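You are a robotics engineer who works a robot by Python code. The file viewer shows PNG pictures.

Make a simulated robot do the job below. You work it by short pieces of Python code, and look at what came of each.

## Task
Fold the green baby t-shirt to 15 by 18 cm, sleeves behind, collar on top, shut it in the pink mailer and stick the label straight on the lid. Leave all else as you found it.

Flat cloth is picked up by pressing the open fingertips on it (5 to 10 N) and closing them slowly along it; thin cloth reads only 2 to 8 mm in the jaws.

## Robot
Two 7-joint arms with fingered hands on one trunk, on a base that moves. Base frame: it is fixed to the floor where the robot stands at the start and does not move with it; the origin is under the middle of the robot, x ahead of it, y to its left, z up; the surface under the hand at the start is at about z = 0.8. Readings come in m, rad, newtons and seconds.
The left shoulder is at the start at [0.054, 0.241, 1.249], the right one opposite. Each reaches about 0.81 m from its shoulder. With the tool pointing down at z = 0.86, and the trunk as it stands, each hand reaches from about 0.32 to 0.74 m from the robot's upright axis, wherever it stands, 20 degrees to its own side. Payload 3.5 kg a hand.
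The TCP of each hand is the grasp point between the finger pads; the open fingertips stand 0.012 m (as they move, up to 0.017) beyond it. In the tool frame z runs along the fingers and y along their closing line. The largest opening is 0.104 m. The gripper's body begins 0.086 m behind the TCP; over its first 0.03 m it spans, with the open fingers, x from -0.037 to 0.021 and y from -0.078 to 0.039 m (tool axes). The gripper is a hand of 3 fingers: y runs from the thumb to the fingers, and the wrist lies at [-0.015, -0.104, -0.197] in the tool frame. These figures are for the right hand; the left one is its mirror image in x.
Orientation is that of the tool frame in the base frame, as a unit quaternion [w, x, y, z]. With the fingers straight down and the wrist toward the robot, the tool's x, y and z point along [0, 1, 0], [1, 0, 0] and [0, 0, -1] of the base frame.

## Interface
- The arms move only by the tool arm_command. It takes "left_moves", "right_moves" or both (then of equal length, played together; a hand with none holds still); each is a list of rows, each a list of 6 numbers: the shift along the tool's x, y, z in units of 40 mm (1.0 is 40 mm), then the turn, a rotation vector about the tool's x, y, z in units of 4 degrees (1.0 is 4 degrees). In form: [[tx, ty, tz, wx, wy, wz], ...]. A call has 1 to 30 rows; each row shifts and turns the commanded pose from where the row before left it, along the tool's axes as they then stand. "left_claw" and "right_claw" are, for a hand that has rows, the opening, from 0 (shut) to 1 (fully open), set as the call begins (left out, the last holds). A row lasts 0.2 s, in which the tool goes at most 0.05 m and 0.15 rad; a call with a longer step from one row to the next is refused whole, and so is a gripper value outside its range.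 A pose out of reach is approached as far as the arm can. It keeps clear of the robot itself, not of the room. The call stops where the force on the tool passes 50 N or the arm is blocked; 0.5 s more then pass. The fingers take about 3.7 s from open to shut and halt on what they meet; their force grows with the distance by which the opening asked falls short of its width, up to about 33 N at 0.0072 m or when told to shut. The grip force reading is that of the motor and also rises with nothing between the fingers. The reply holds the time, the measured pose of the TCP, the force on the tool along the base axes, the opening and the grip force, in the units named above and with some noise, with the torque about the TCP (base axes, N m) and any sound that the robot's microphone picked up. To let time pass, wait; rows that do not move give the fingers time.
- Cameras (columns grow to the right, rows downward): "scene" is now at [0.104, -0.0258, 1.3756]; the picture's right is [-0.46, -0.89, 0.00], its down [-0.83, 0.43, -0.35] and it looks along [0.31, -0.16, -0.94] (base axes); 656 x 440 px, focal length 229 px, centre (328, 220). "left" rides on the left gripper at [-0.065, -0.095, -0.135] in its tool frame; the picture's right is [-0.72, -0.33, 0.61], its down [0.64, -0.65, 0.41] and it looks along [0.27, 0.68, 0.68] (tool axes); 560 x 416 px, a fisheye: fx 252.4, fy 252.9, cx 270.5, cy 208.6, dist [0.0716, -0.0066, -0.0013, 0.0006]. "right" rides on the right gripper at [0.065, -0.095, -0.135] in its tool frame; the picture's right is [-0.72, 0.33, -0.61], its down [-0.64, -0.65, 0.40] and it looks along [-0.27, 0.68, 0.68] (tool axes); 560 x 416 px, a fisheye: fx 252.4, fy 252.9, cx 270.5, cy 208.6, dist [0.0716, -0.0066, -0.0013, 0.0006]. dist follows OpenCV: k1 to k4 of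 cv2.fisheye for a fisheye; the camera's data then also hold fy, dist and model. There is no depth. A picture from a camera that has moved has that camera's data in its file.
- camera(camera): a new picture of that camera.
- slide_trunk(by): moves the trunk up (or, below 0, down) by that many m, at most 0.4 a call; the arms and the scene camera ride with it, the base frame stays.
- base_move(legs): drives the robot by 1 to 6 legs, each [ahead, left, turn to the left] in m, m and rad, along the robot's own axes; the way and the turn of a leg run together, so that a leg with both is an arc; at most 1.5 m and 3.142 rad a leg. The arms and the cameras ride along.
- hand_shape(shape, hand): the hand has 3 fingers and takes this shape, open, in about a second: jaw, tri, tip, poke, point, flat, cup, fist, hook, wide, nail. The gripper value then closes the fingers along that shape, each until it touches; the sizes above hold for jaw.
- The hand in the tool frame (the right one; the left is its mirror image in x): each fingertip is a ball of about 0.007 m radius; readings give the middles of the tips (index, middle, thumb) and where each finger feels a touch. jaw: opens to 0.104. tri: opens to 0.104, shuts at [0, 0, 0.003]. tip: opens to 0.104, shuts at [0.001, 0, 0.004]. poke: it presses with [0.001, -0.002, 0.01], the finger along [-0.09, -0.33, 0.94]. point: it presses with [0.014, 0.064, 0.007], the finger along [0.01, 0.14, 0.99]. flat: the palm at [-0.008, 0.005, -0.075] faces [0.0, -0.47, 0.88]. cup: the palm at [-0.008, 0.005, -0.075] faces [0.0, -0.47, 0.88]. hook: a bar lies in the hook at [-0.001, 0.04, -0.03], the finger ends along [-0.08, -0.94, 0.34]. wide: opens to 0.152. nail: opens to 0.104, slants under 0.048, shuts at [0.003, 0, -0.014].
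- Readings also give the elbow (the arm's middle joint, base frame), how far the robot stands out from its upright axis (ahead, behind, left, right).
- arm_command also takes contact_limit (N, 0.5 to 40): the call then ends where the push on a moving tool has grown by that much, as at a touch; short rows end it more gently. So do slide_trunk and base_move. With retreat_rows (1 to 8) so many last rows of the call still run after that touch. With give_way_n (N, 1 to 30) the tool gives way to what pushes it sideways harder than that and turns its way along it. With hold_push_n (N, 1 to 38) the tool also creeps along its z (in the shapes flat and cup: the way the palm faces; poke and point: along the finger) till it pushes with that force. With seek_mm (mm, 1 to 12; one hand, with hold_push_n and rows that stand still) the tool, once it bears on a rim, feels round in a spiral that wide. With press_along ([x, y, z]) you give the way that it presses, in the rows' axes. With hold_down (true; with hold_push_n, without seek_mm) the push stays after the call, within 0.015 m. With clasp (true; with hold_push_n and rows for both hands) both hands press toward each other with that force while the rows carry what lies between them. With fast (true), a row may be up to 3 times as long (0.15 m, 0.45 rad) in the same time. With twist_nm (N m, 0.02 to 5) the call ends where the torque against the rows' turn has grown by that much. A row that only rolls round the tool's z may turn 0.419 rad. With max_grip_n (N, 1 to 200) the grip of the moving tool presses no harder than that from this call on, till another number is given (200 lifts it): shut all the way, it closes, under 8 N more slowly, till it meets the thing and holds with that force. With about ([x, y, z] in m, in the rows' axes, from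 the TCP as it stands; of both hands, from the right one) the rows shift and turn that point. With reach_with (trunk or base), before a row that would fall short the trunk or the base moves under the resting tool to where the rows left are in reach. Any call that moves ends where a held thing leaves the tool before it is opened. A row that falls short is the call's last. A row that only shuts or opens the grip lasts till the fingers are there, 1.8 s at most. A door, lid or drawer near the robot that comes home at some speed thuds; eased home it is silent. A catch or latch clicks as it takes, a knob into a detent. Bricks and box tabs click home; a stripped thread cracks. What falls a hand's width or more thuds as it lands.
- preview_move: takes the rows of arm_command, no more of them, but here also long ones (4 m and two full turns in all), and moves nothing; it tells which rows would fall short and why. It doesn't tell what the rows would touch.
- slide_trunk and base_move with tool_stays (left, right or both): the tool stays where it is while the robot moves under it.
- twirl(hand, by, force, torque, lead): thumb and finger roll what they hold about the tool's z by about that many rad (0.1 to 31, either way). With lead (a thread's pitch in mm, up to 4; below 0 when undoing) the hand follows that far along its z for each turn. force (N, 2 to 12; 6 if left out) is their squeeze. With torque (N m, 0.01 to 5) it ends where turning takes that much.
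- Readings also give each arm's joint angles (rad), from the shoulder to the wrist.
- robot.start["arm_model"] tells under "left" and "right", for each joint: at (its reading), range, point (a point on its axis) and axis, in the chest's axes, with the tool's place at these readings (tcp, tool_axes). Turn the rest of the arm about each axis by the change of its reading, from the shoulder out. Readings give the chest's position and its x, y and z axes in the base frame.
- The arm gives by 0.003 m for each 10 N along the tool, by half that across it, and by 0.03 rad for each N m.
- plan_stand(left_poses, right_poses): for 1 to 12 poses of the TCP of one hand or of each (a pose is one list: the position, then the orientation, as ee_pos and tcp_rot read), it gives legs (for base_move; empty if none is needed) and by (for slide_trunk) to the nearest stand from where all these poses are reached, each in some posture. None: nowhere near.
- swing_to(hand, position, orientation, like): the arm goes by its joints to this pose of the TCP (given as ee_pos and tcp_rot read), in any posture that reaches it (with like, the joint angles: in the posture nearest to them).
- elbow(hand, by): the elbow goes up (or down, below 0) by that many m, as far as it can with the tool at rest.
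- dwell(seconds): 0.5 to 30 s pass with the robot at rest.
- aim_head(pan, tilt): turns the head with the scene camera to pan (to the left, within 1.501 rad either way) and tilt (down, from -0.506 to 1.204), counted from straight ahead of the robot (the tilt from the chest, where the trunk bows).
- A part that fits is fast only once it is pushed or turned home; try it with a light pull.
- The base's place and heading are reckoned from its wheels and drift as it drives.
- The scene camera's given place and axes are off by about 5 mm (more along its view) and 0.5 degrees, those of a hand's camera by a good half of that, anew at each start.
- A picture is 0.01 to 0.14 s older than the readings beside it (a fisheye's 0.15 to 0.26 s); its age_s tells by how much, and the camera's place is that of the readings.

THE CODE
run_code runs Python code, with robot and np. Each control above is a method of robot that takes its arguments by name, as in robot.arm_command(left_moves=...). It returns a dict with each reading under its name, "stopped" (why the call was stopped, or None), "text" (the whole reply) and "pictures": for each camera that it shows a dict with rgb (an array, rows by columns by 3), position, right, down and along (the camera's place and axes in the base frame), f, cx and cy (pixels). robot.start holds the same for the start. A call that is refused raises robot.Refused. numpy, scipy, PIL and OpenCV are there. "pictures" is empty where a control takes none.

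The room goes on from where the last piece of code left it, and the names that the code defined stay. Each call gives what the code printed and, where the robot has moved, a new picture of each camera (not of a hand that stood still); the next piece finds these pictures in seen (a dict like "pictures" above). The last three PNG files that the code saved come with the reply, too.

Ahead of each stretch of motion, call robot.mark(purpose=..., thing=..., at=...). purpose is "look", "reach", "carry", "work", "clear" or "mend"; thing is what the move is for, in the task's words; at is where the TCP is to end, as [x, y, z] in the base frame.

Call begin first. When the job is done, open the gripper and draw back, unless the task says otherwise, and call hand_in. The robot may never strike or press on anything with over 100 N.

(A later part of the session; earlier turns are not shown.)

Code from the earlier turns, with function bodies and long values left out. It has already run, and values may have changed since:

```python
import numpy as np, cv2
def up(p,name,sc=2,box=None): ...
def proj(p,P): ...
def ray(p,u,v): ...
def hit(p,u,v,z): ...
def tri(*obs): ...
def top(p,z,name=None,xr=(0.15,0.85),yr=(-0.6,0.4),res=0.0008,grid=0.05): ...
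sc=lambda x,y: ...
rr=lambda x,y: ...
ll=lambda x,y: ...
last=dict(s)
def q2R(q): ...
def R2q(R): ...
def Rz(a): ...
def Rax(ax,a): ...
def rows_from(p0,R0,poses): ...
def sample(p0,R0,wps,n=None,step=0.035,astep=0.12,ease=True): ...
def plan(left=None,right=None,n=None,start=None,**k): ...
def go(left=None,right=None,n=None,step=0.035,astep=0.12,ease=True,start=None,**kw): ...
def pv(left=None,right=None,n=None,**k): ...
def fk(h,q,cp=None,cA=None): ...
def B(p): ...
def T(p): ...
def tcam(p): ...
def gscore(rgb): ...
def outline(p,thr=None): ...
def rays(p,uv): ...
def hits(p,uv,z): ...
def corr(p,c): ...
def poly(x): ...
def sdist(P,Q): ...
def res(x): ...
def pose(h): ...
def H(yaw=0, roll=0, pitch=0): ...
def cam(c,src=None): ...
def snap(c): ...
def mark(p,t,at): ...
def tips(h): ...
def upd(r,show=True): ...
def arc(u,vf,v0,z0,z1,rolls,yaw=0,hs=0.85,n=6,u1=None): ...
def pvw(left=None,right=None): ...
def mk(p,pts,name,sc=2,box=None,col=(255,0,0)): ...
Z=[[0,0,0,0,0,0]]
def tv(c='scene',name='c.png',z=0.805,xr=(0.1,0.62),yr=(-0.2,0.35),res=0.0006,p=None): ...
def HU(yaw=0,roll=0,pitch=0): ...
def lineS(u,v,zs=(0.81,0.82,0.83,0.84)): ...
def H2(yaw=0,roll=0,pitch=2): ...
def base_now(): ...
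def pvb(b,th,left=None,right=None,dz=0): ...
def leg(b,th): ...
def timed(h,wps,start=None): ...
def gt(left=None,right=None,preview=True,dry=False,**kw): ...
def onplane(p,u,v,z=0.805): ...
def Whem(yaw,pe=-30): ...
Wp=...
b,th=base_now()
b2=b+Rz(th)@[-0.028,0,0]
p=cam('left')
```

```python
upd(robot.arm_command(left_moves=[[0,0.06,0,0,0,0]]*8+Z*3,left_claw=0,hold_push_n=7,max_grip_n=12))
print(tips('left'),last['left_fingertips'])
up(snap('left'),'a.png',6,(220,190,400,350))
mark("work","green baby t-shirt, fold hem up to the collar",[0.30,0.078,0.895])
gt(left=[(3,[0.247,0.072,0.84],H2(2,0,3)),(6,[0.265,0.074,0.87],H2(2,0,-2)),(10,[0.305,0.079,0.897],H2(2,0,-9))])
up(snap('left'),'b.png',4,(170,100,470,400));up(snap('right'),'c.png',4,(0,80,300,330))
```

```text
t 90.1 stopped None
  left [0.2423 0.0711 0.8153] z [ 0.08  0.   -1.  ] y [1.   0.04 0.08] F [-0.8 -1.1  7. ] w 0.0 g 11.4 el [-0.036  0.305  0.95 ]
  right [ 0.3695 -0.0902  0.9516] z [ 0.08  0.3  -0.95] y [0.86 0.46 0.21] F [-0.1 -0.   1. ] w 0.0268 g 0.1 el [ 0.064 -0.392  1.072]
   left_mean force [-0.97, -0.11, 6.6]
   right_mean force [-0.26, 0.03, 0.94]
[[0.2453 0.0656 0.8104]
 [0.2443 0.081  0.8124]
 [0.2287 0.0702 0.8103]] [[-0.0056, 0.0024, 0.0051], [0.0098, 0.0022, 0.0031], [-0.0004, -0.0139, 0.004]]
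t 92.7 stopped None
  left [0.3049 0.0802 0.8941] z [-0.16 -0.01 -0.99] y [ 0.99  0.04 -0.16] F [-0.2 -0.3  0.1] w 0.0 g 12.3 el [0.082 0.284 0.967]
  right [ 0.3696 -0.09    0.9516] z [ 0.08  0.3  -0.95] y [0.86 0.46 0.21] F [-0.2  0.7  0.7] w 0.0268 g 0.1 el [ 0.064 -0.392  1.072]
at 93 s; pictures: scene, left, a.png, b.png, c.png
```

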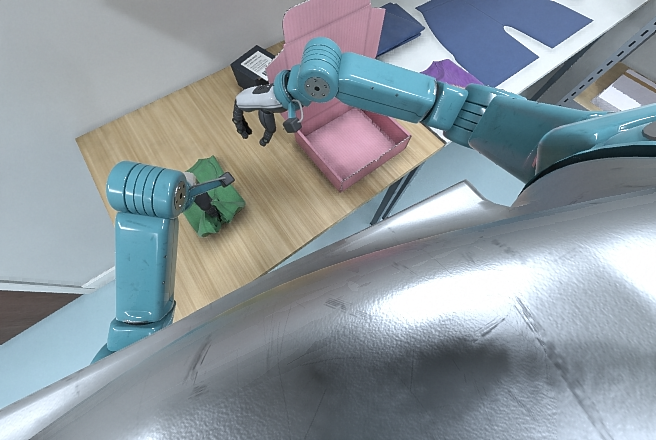

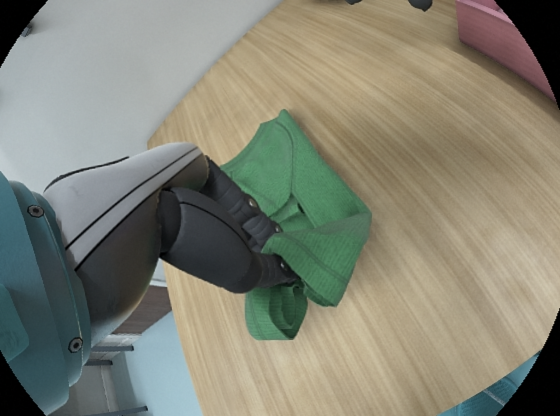

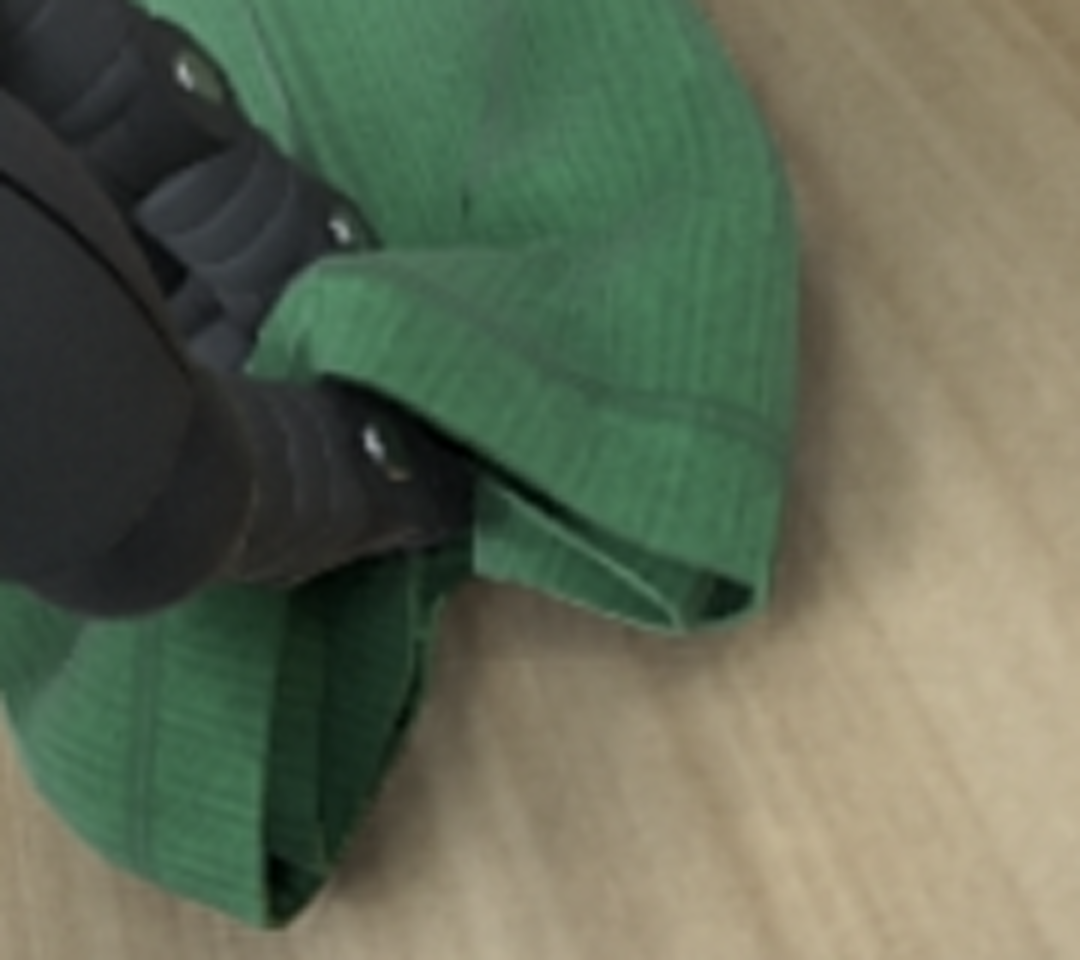

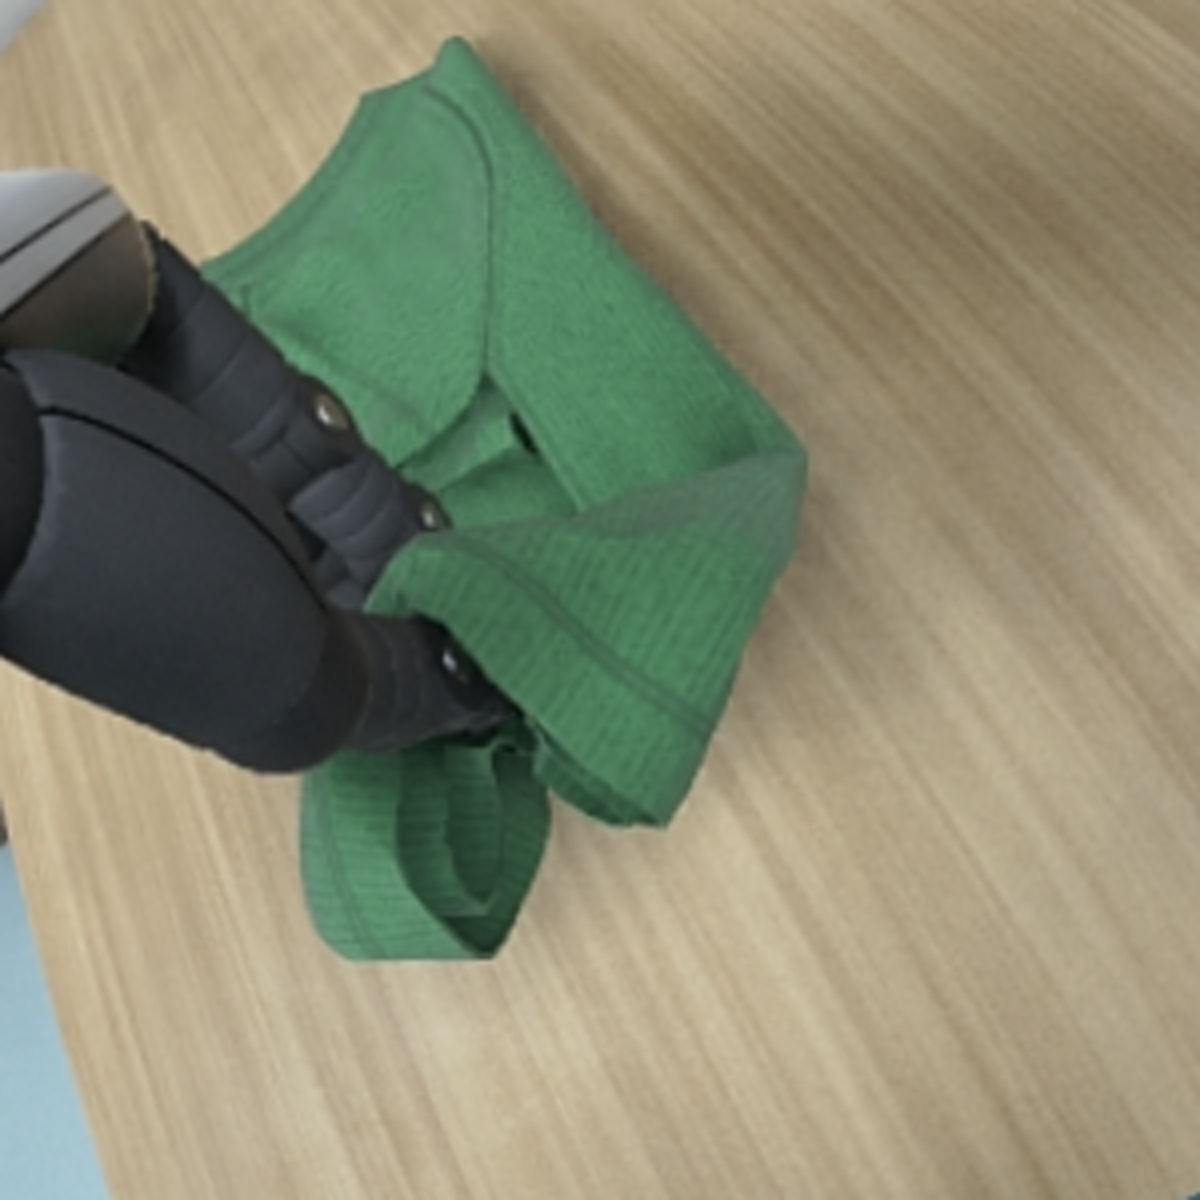

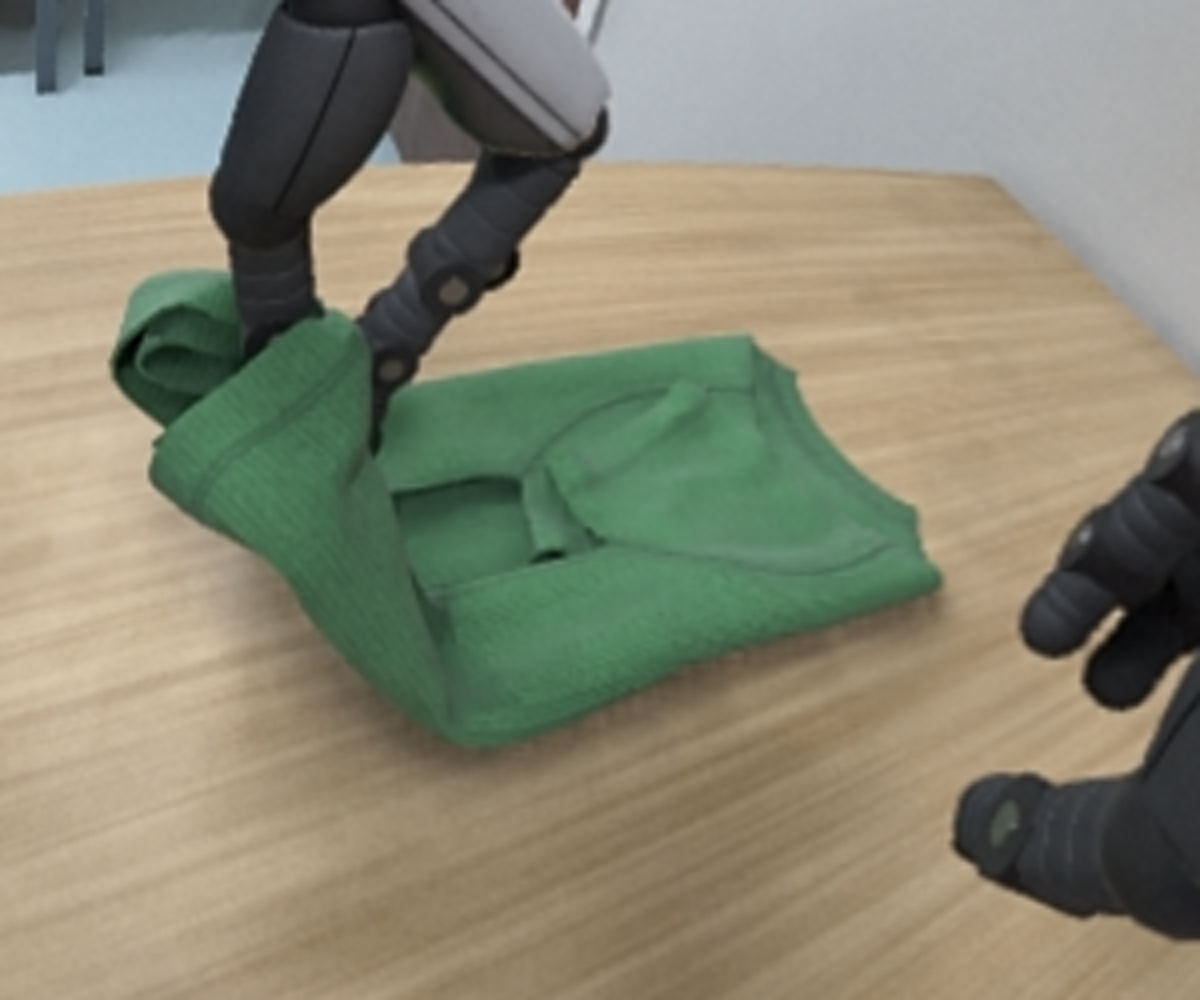

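```python
gt(left=[(4,[0.355,0.08,0.905],H2(2,0,-18)),(8,[0.408,0.079,0.886],H2(2,0,-28)),(13,[0.44,0.078,0.848],H2(2,0,-38))])
up(snap('left'),'a.png',4,(170,100,470,400));up(snap('right'),'b.png',4,(0,80,300,330));tv(p=snap('scene'),z=0.81)
```

```text
t 95.7 stopped None
  left [0.4398 0.0779 0.8478] z [-0.61 -0.02 -0.79] y [ 0.79  0.03 -0.61] F [ 0.8 -0.9  0.4] w 0.0 g 12.0 el [0.233 0.228 1.093]
  right [ 0.3699 -0.09    0.9516] z [ 0.08  0.3  -0.95] y [0.86 0.46 0.21] F [-0.4  0.4  0.4] w 0.0268 g 0.1 el [ 0.064 -0.392  1.072]
at 96 s; pictures: scene, left, a.png, b.png, c.png
```

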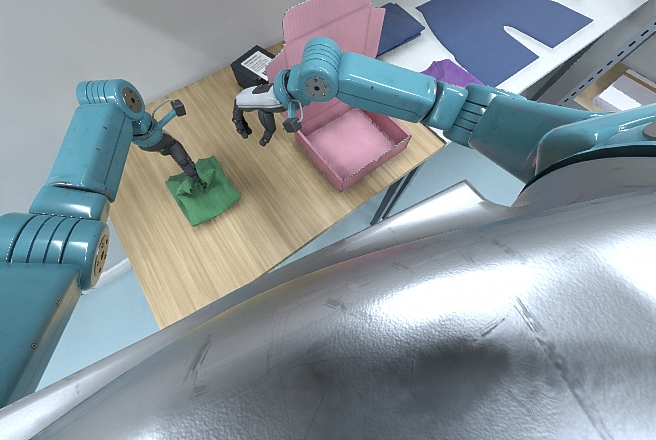

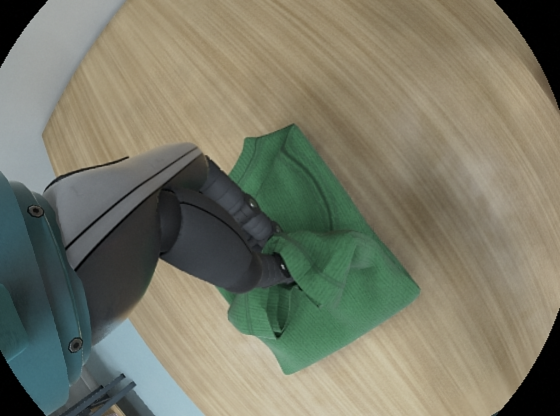

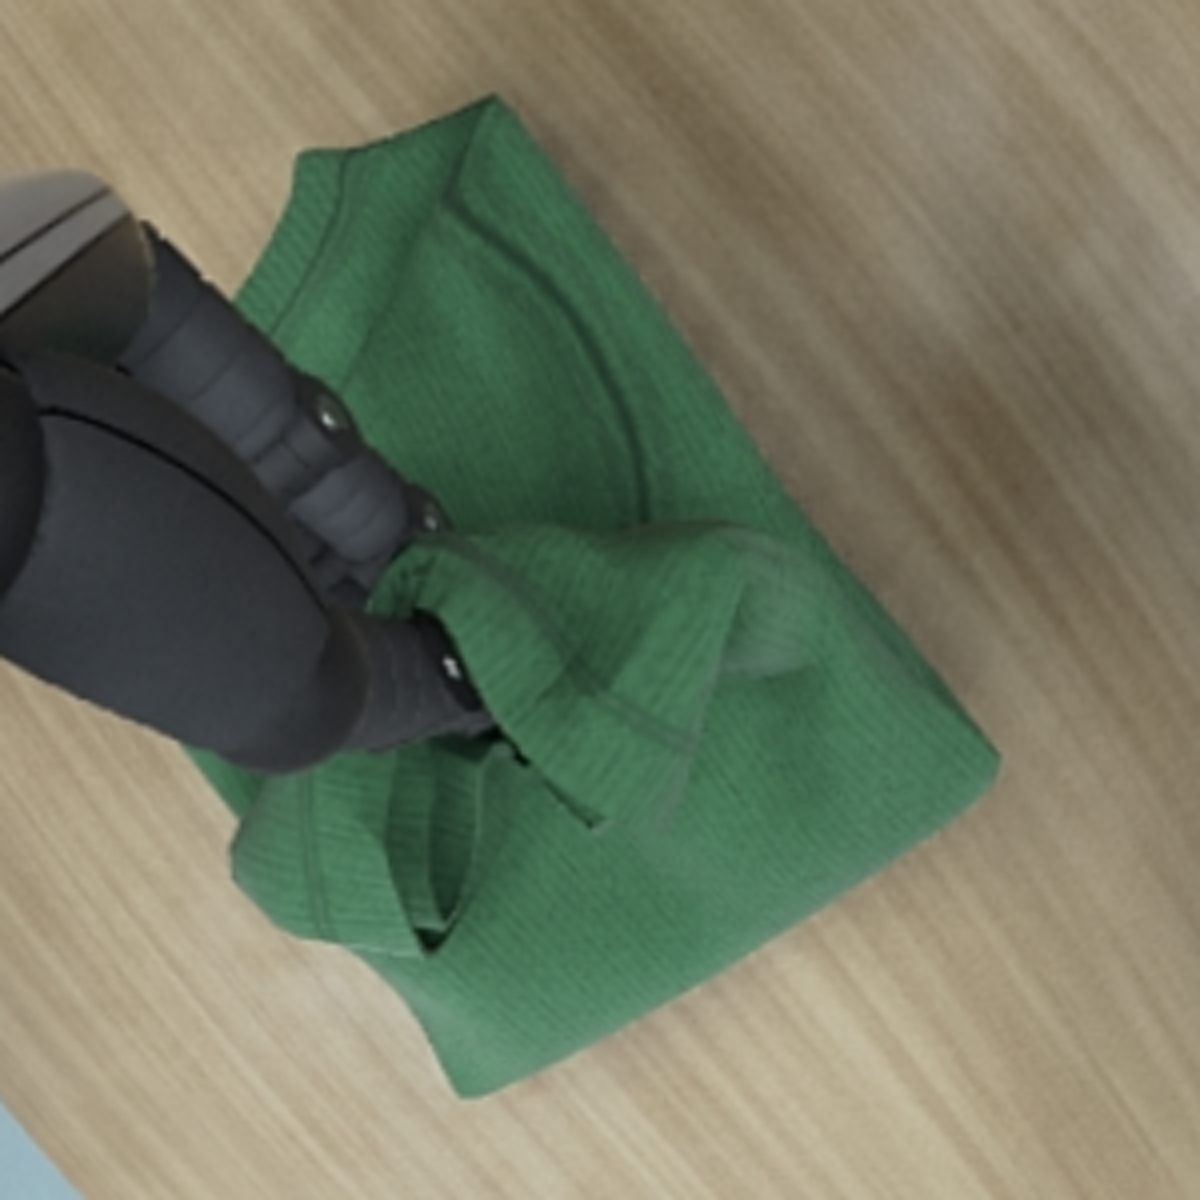

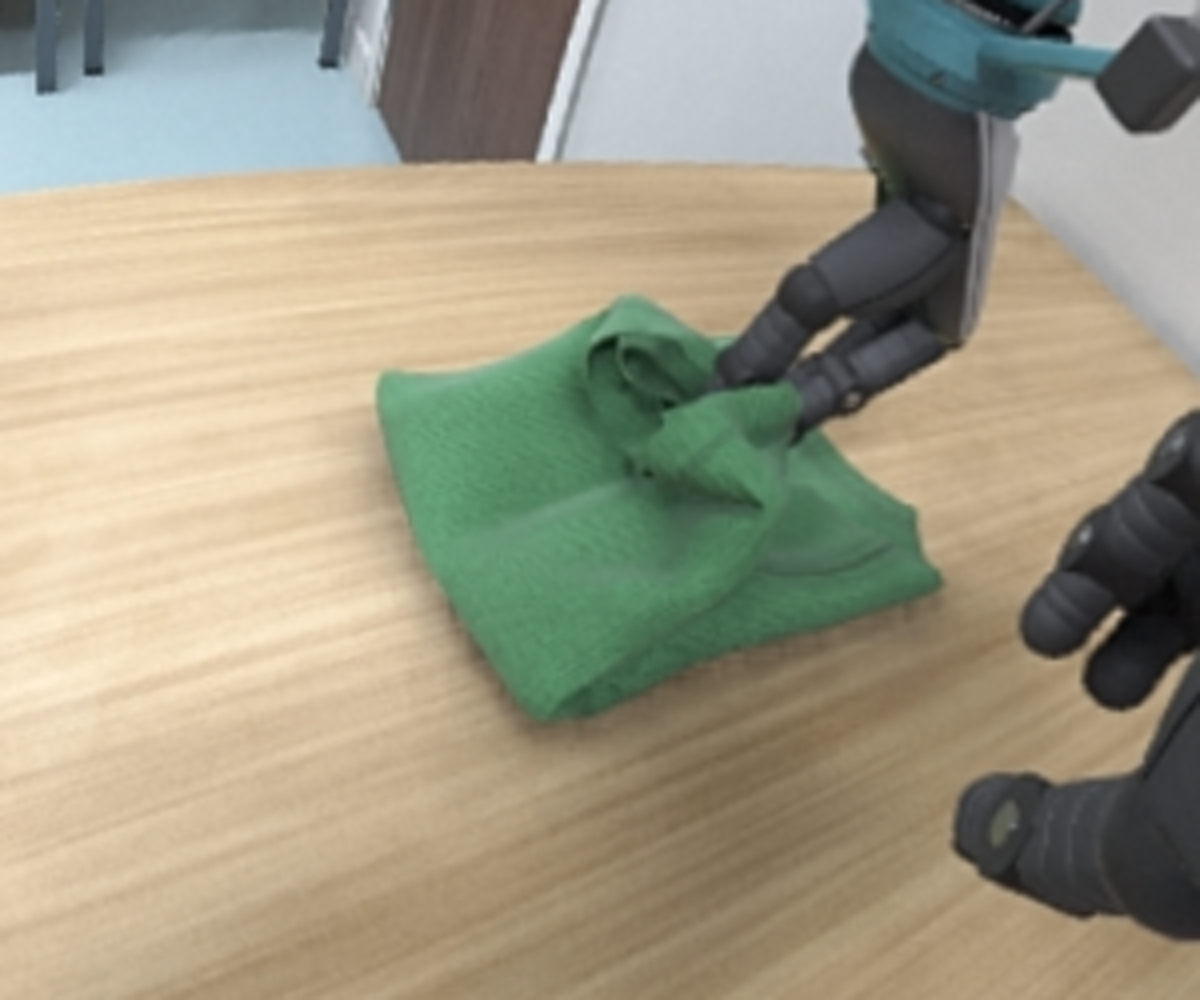

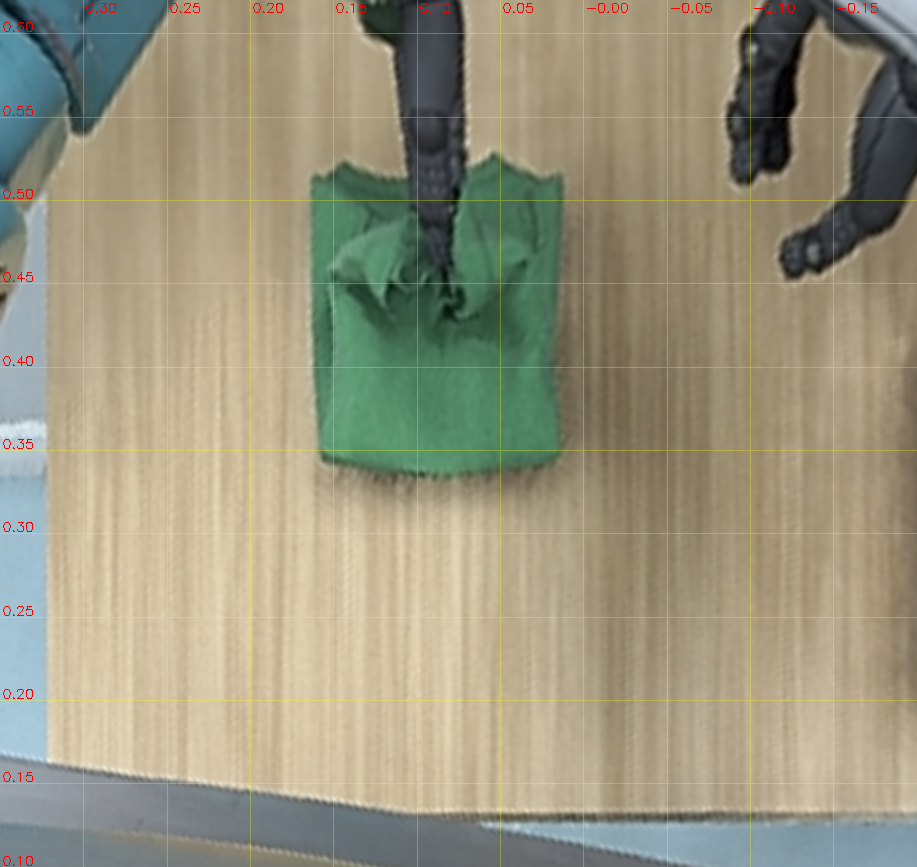

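```python
def extent(p,z,vr=(0.06,0.12)):
    Q=hits(p,outline(p),z);m=(Q[:,1]>vr[0])&(Q[:,1]<vr[1])&(Q[:,0]<0.40);return Q[m,0].min().round(4) if m.any() else None
def crease(ps,zs=(0.805,0.81,0.815,0.82)):
    for n,p in ps.items(): print(n,p['position'],[(z,extent(p,z),extent(p,z,(0.025,0.04)),extent(p,z,(0.135,0.15))) for z in zs])
ps={'left':cam('left'),'scene':cam('scene'),'right':snap('right')}
np.set_printoptions(legacy='1.25');crease(ps)
print('neck R',tri((ps['left'],170+301/4,100+152/4),(ps['right'],915/4,80+510/4)),'shoulder R',tri((ps['left'],170+495/4,100+95/4),(ps['right'],941/4,80+580/4)))
```

```text
left [0.4479 0.0124 1.0101] [(0.805, 0.3316, 0.3352, 0.3307), (0.81, 0.3343, 0.3379, 0.3333), (0.815, 0.337, 0.3406, 0.3362), (0.82, 0.3398, 0.3434, 0.339)]
scene [-0.0198 -0.0105  1.3756] [(0.805, 0.3363, 0.3416, 0.342), (0.81, 0.3332, 0.3384, 0.339), (0.815, 0.3301, 0.3352, 0.3359), (0.82, 0.327, 0.3321, 0.3329)]
right [ 0.2458 -0.1212  1.075 ] [(0.805, 0.3389, 0.3439, 0.3432), (0.81, 0.3371, 0.3417, 0.3418), (0.815, 0.3354, 0.3395, 0.3408), (0.82, 0.3337, 0.3374, 0.3397)]
neck R (array([0.5357, 0.0518, 0.8034]), [0.7, 0.3]) shoulder R (array([0.5128, 0.0119, 0.8118]), [0.7, 0.3])
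at 96 s; pictures: none, as the robot has not moved
```

```python
gt(left=[(6,[0.477,0.078,0.843],H2(2,0,-30))])
crease({'left':snap('left'),'scene':snap('scene')},(0.81,0.815))
mark("clear","green baby t-shirt, hem",[0.55,0.13,0.91])
gt(left=[(4,[0.487,0.078,0.847],H2(1,0,-25)),(8,[0.512,0.079,0.843],H2(0,0,-10)),(12,[0.55,0.08,0.843],H2(-2,0,4)),(16,[0.55,0.13,0.91],H2(-12,-8,10))],left_claw=0.22)
up(snap('left'),'a.png',4,(200,130,500,416));up(snap('right'),'b.png',4,(0,80,300,330));tv(p=snap('scene'),z=0.81)
```

```text
t 97.4 stopped None
  left [0.4768 0.078  0.8424] z [-0.5  -0.02 -0.86] y [ 0.86  0.03 -0.5 ] F [ 0.5 -0.7  0.4] w 0.0 g 12.1 el [0.238 0.22  1.103]
  right [ 0.3699 -0.0897  0.9516] z [ 0.08  0.3  -0.95] y [0.86 0.46 0.21] F [-0.4  0.3  0.6] w 0.0268 g 0.1 el [ 0.064 -0.392  1.072]
left [0.4638 0.0119 1.0042] [(0.81, 0.3582, 0.3635, 0.3574), (0.815, 0.3609, 0.366, 0.36)]
scene [-0.02   -0.0104  1.3756] [(0.81, 0.3554, 0.359, 0.3577), (0.815, 0.3521, 0.3557, 0.3544)]
t 101.1 stopped None
  left [0.55   0.1302 0.9108] z [ 0.17 -0.17 -0.97] y [ 0.96 -0.18  0.2 ] F [-0.6 -0.1 -0.3] w 0.0236 g 0.0 el [0.192 0.36  1.062]
  right [ 0.3698 -0.09    0.9515] z [ 0.08  0.3  -0.95] y [0.86 0.46 0.21] F [-0.6  0.5  0.6] w 0.0268 g 0.0 el [ 0.064 -0.392  1.072]
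at 101 s; pictures: scene, left, a.png, b.png, c.png
```

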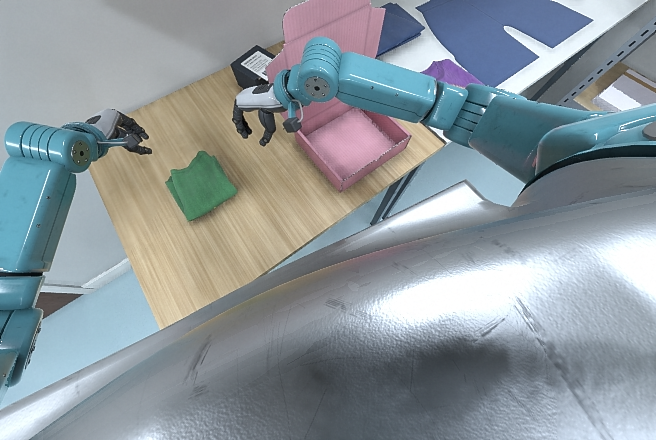

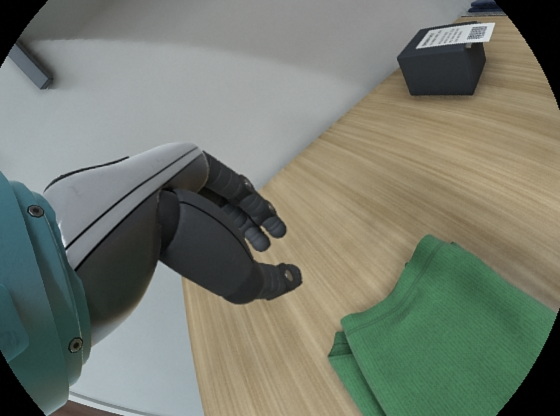

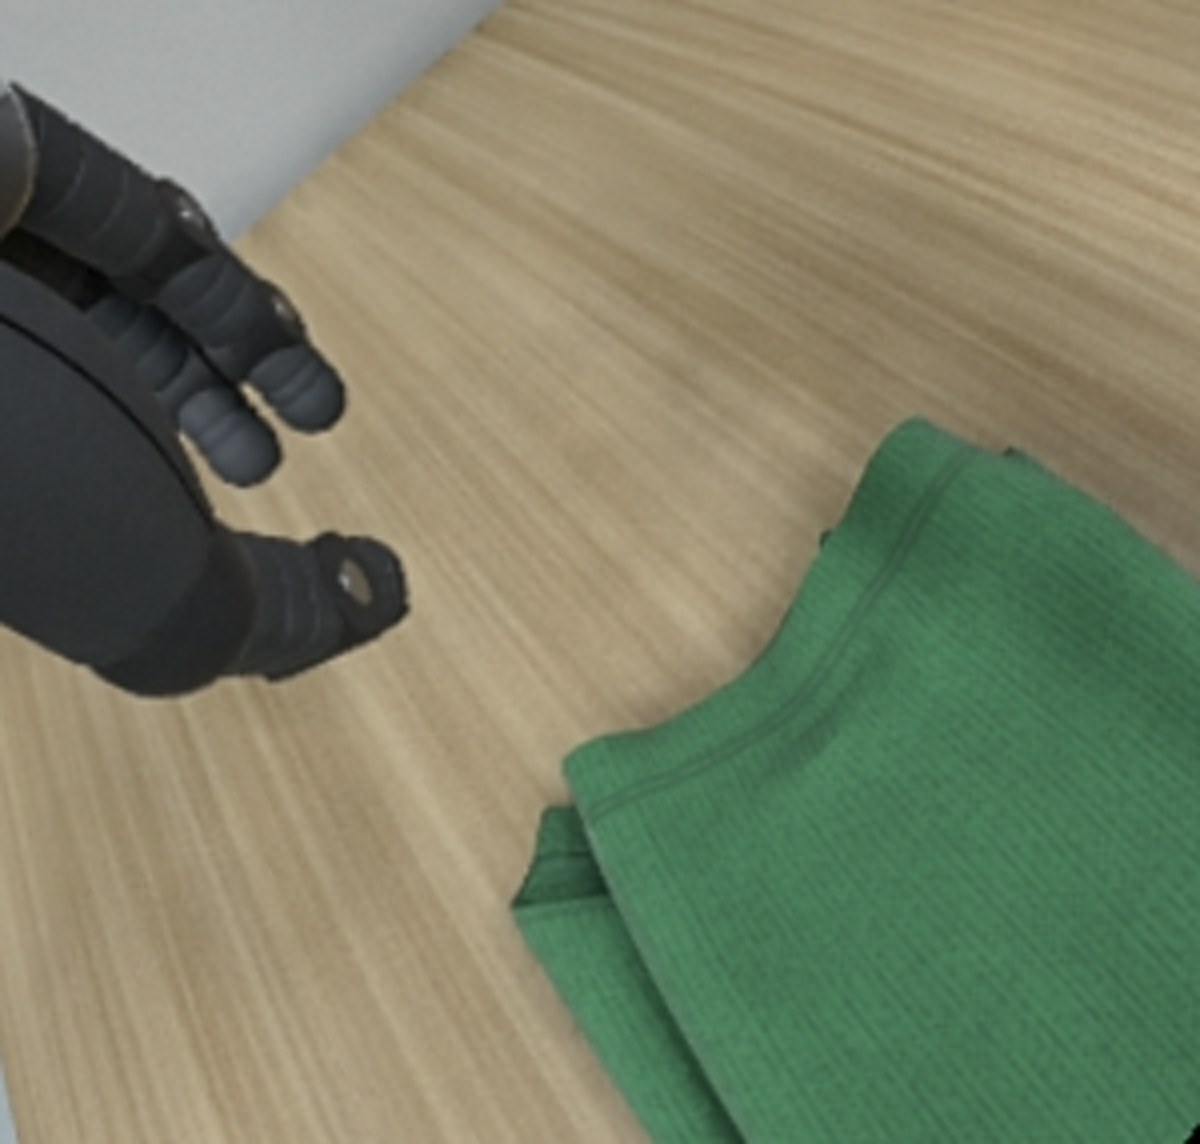

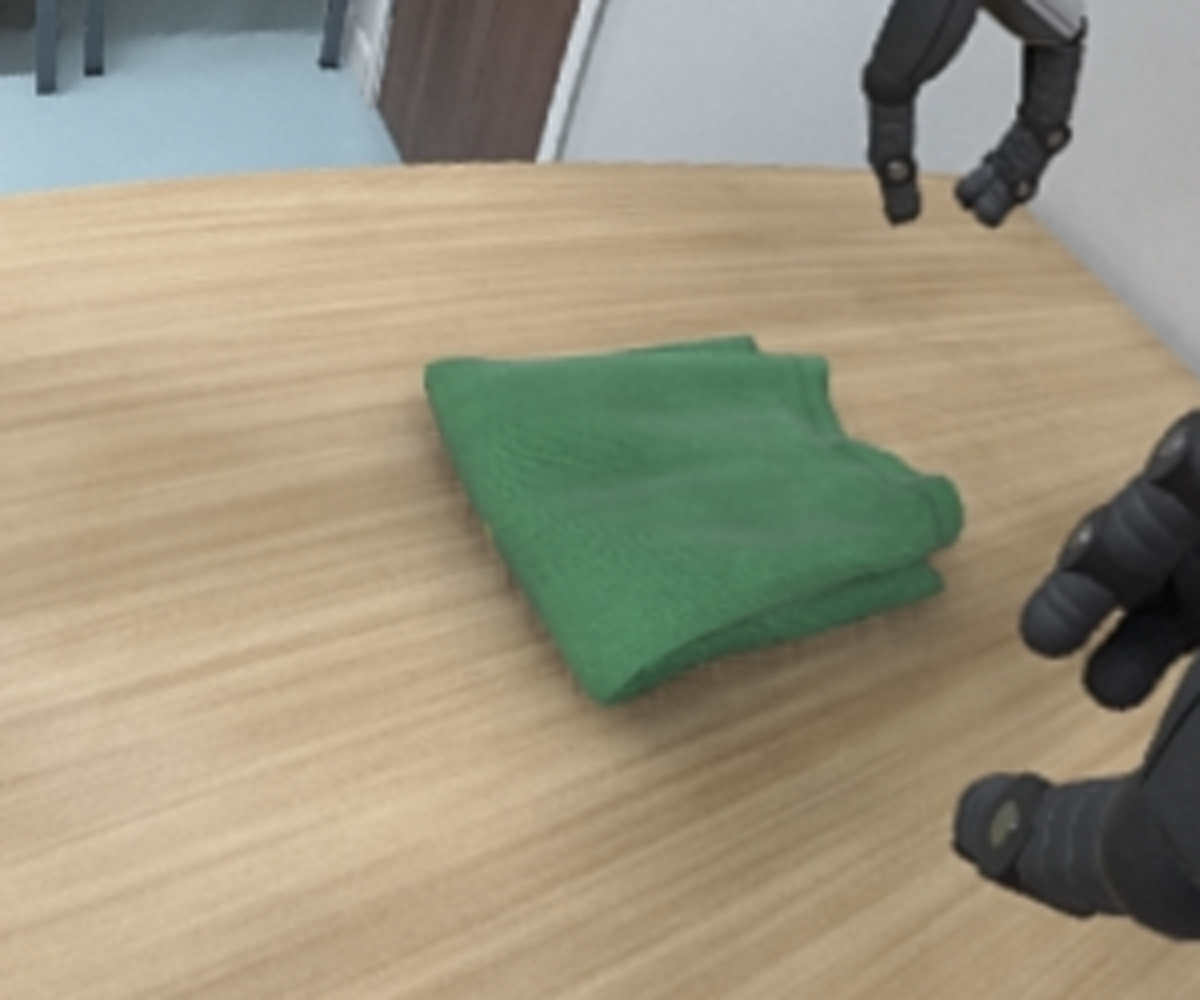

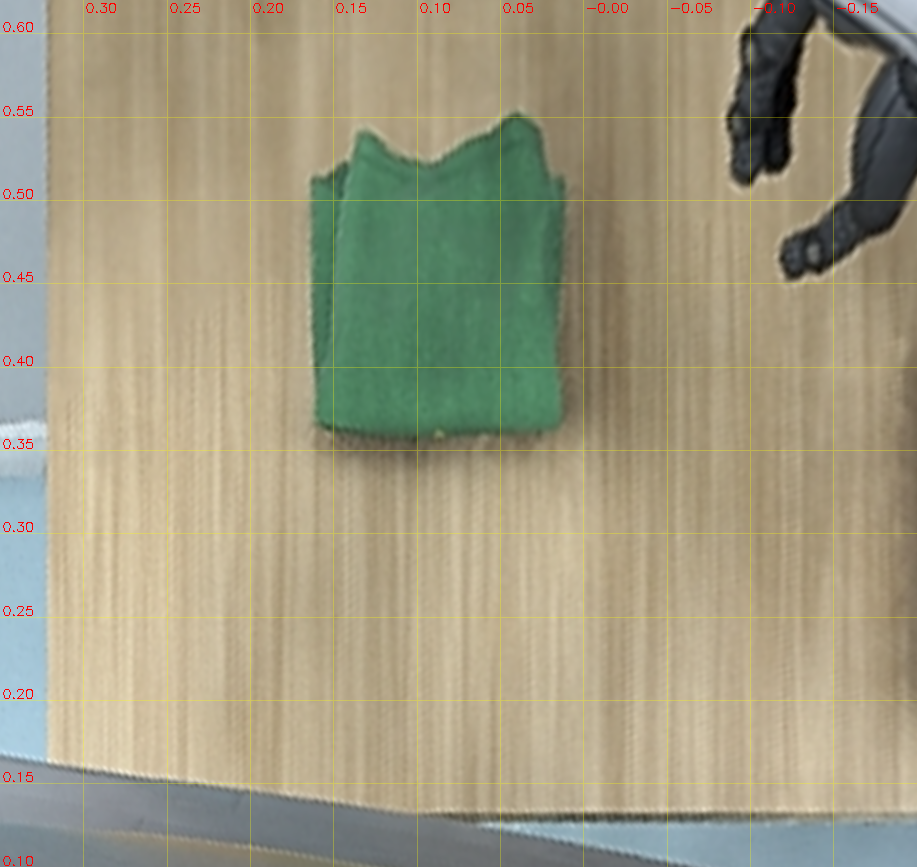

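```python
def tcp_for(R,tip_world,tip_tool): return np.array(tip_world)-R@np.array(tip_tool)
Rg=H(0,0,45);w=0.040
thumb_t=np.array([0,-(w/2+0.0085),0.003])
Pg=tcp_for(Rg,[0.338,0.087,0.811],thumb_t);print(Pg)
Lw=[(6,[0.49,0.15,0.885],H2(-50,-3,4)),(12,[0.46,0.122,0.85],H2(-85,0,2))]
Rw=[(7,[0.335,0.02,0.905],H2(12,6,27)),(12,[0.335,0.085,0.86],H(0,0,43)),(16,Pg,Rg)]
gt(left=Lw,right=Rw,dry=True)
mark("reach","green baby t-shirt, crease of the folded packet",Pg)
gt(left=Lw,right=Rw,right_claw=0.38)
print(tips('right'),tips('left'))
up(snap('left'),'a.png',4,(230,60,530,360));up(snap('right'),'b.png',4,(130,100,430,400));tv(p=snap('scene'),z=0.81)
```

```text
[0.356  0.087  0.8333]
ok 16
t 104.7 stopped None
  left [0.4596 0.1222 0.8505] z [ 0.   -0.04 -1.  ] y [ 0.08 -1.    0.04] F [-0.3 -0.1  0.3] w 0.0236 g 0.0 el [0.216 0.352 1.089]
  right [0.3565 0.0874 0.8328] z [ 0.71 -0.   -0.71] y [ 0.71 -0.    0.71] F [-0.5 -2.3 -2.4] w 0.039 g 0.1 el [ 0.024 -0.166  0.981]
[[0.3778 0.0936 0.8482]
 [0.378  0.0758 0.8495]
 [0.3397 0.0871 0.8118]] [[0.4547 0.1026 0.8474]
 [0.4723 0.1037 0.8471]
 [0.4573 0.141  0.8469]]
at 105 s; pictures: scene, right, left, a.png, b.png, c.png
```

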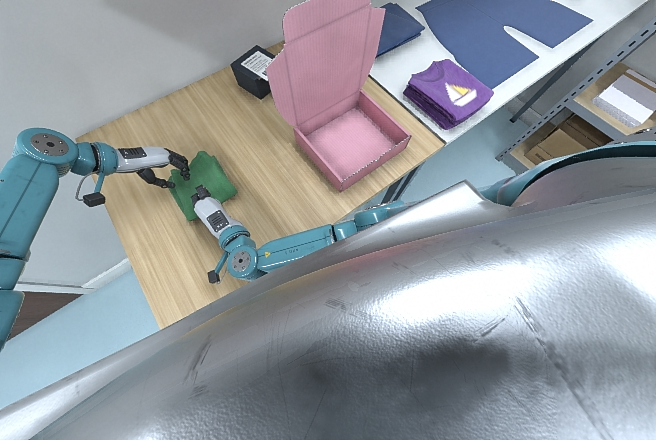

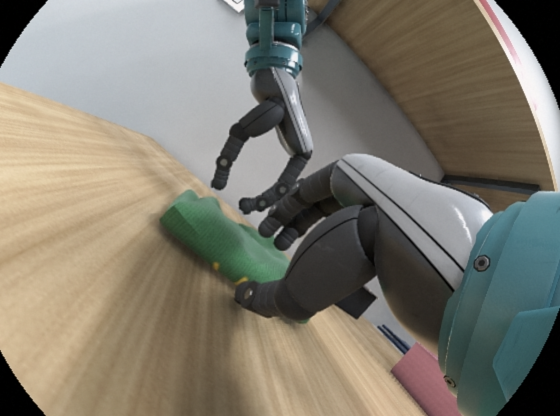

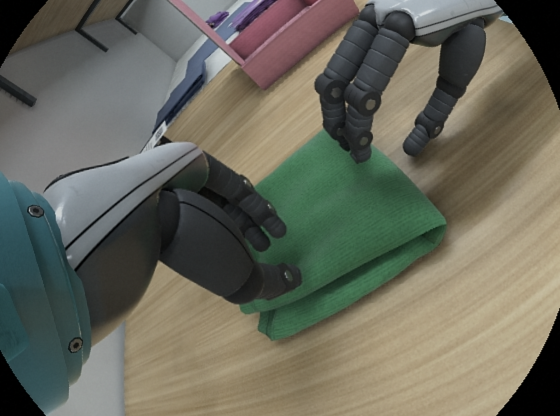

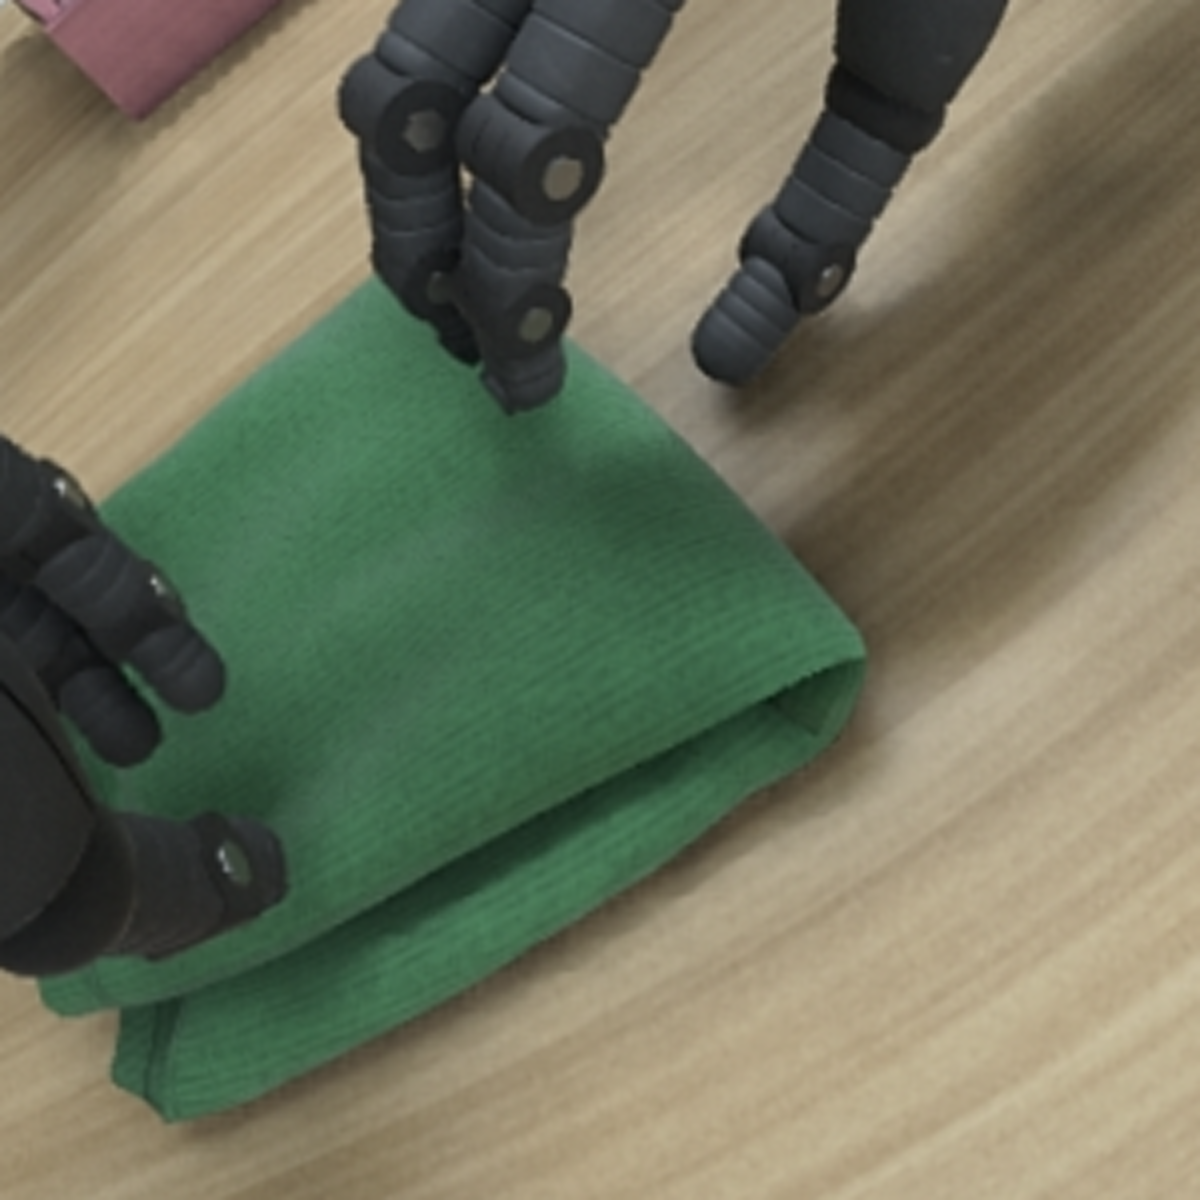

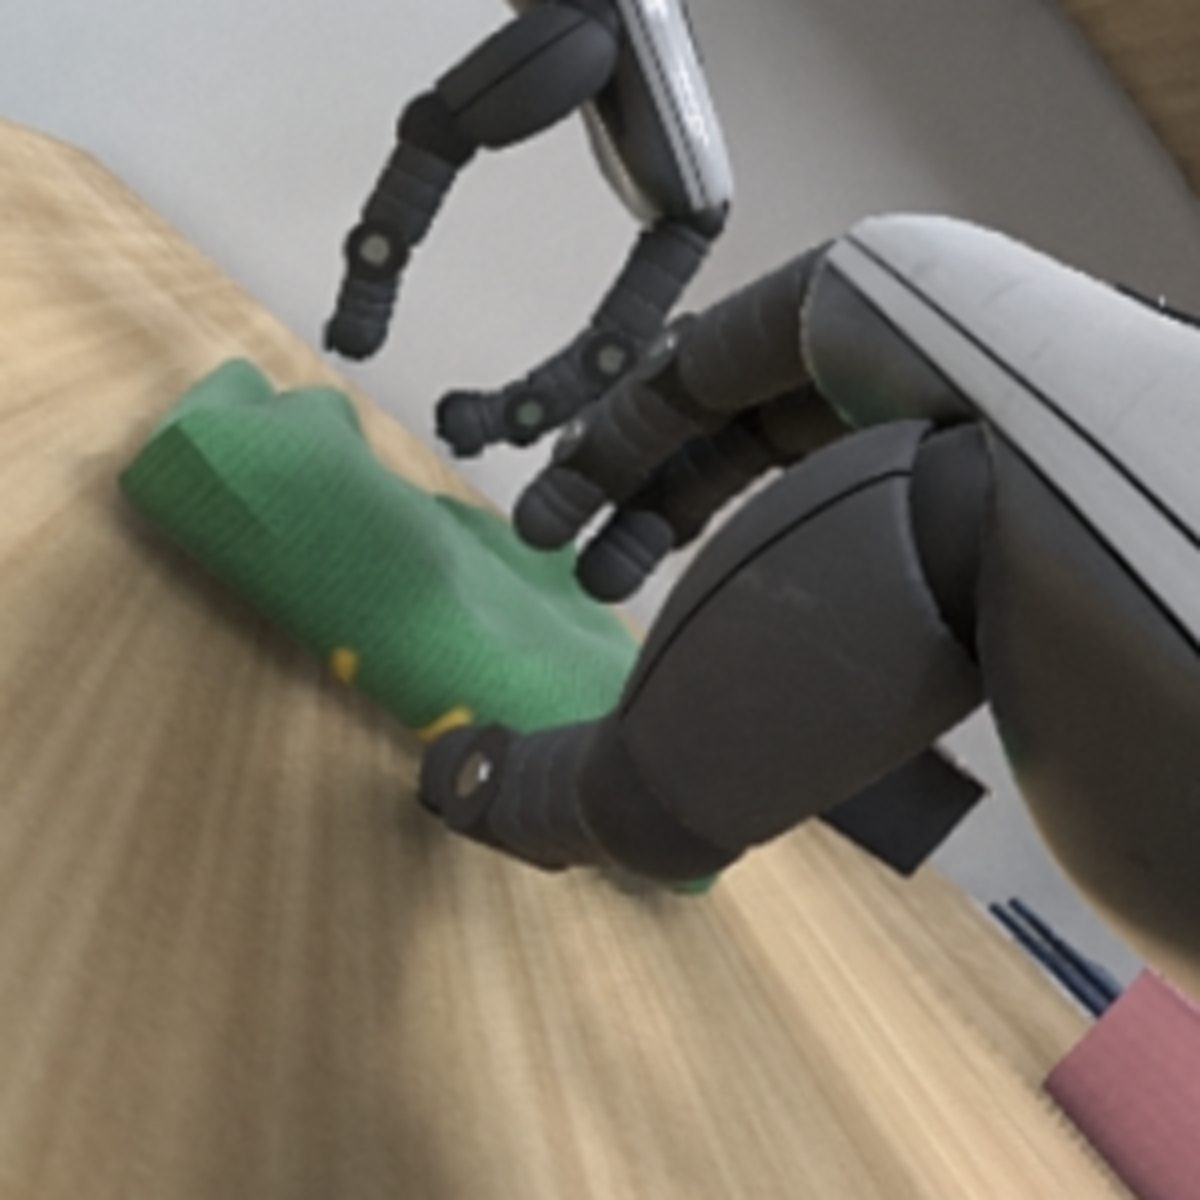

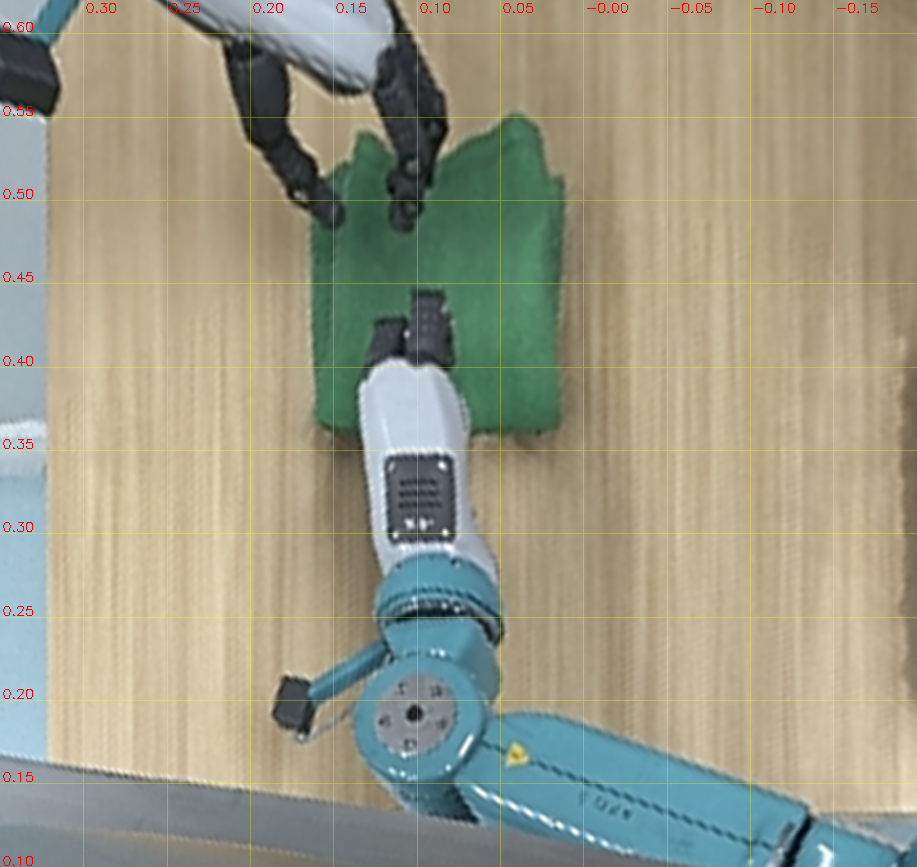

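```python
mark("work","green baby t-shirt, steady the packet and get under its crease",[0.385,0.087,0.832])
gt(left=[(4,[0.46,0.117,0.83],H2(-85,0,1))],right=[(4,[0.361,0.087,0.8295],Rg)])
upd(robot.arm_command(left_moves=Z*3,hold_push_n=3))
gt(right=[(3,[0.372,0.087,0.8295],Rg),(6,[0.381,0.087,0.8335],Rg),(9,[0.39,0.087,0.835],Rg)])
print(tips('right'),tips('left'))
up(snap('left'),'a.png',5,(270,80,490,300));up(snap('right'),'b.png',5,(130,150,350,370))
```

```text
t 106.0 stopped None
  left [0.4609 0.1171 0.8299] z [ 0.01 -0.02 -1.  ] y [ 0.09 -1.    0.02] F [-0.5  0.1  0.2] w 0.0236 g 0.1 el [0.216 0.34  1.083]
  right [0.3606 0.0862 0.8297] z [ 0.71  0.   -0.71] y [0.71 0.01 0.71] F [-0.9 -2.1 -1. ] w 0.039 g 0.0 el [ 0.035 -0.17   0.986]
   right_touch [None, None, [0.0045, -0.0301, 0.0121]]
t 107.0 stopped None
  left [0.4606 0.1171 0.8267] z [ 0.01 -0.02 -1.  ] y [ 0.09 -1.    0.02] F [-0.2 -0.   1.3] w 0.0236 g 0.1 el [0.216 0.339 1.082]
  right [0.3606 0.0861 0.83  ] z [ 0.71  0.   -0.71] y [0.71 0.   0.71] F [-0.1 -2.3  0.2] w 0.0393 g 0.1 el [ 0.035 -0.171  0.986]
   left_mean force [-0.14, 0.24, 0.63]
   right_mean force [-1.1, -1.98, 0.25]
   right_touch [None, None, [0.0038, -0.0299, 0.0121]]
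t 109.3 stopped None
  left [0.4607 0.1172 0.8266] z [ 0.01 -0.02 -1.  ] y [ 0.09 -1.    0.02] F [-0.2 -0.4  0.5] w 0.0175 g 1.4 el [0.216 0.339 1.082]
  right [0.3902 0.0873 0.8346] z [ 0.71 -0.   -0.7 ] y [ 0.7  -0.    0.71] F [-0.7 -2.4 -2.3] w 0.0398 g 0.1 el [ 0.058 -0.16   1.001]
[[0.4113 0.0935 0.8501]
 [0.4116 0.0757 0.8514]
 [0.3724 0.0874 0.8128]] [[0.4554 0.1007 0.8226]
 [0.4727 0.1037 0.8235]
 [0.4591 0.1305 0.8239]]
at 109 s; pictures: scene, right, left, a.png, b.png
```

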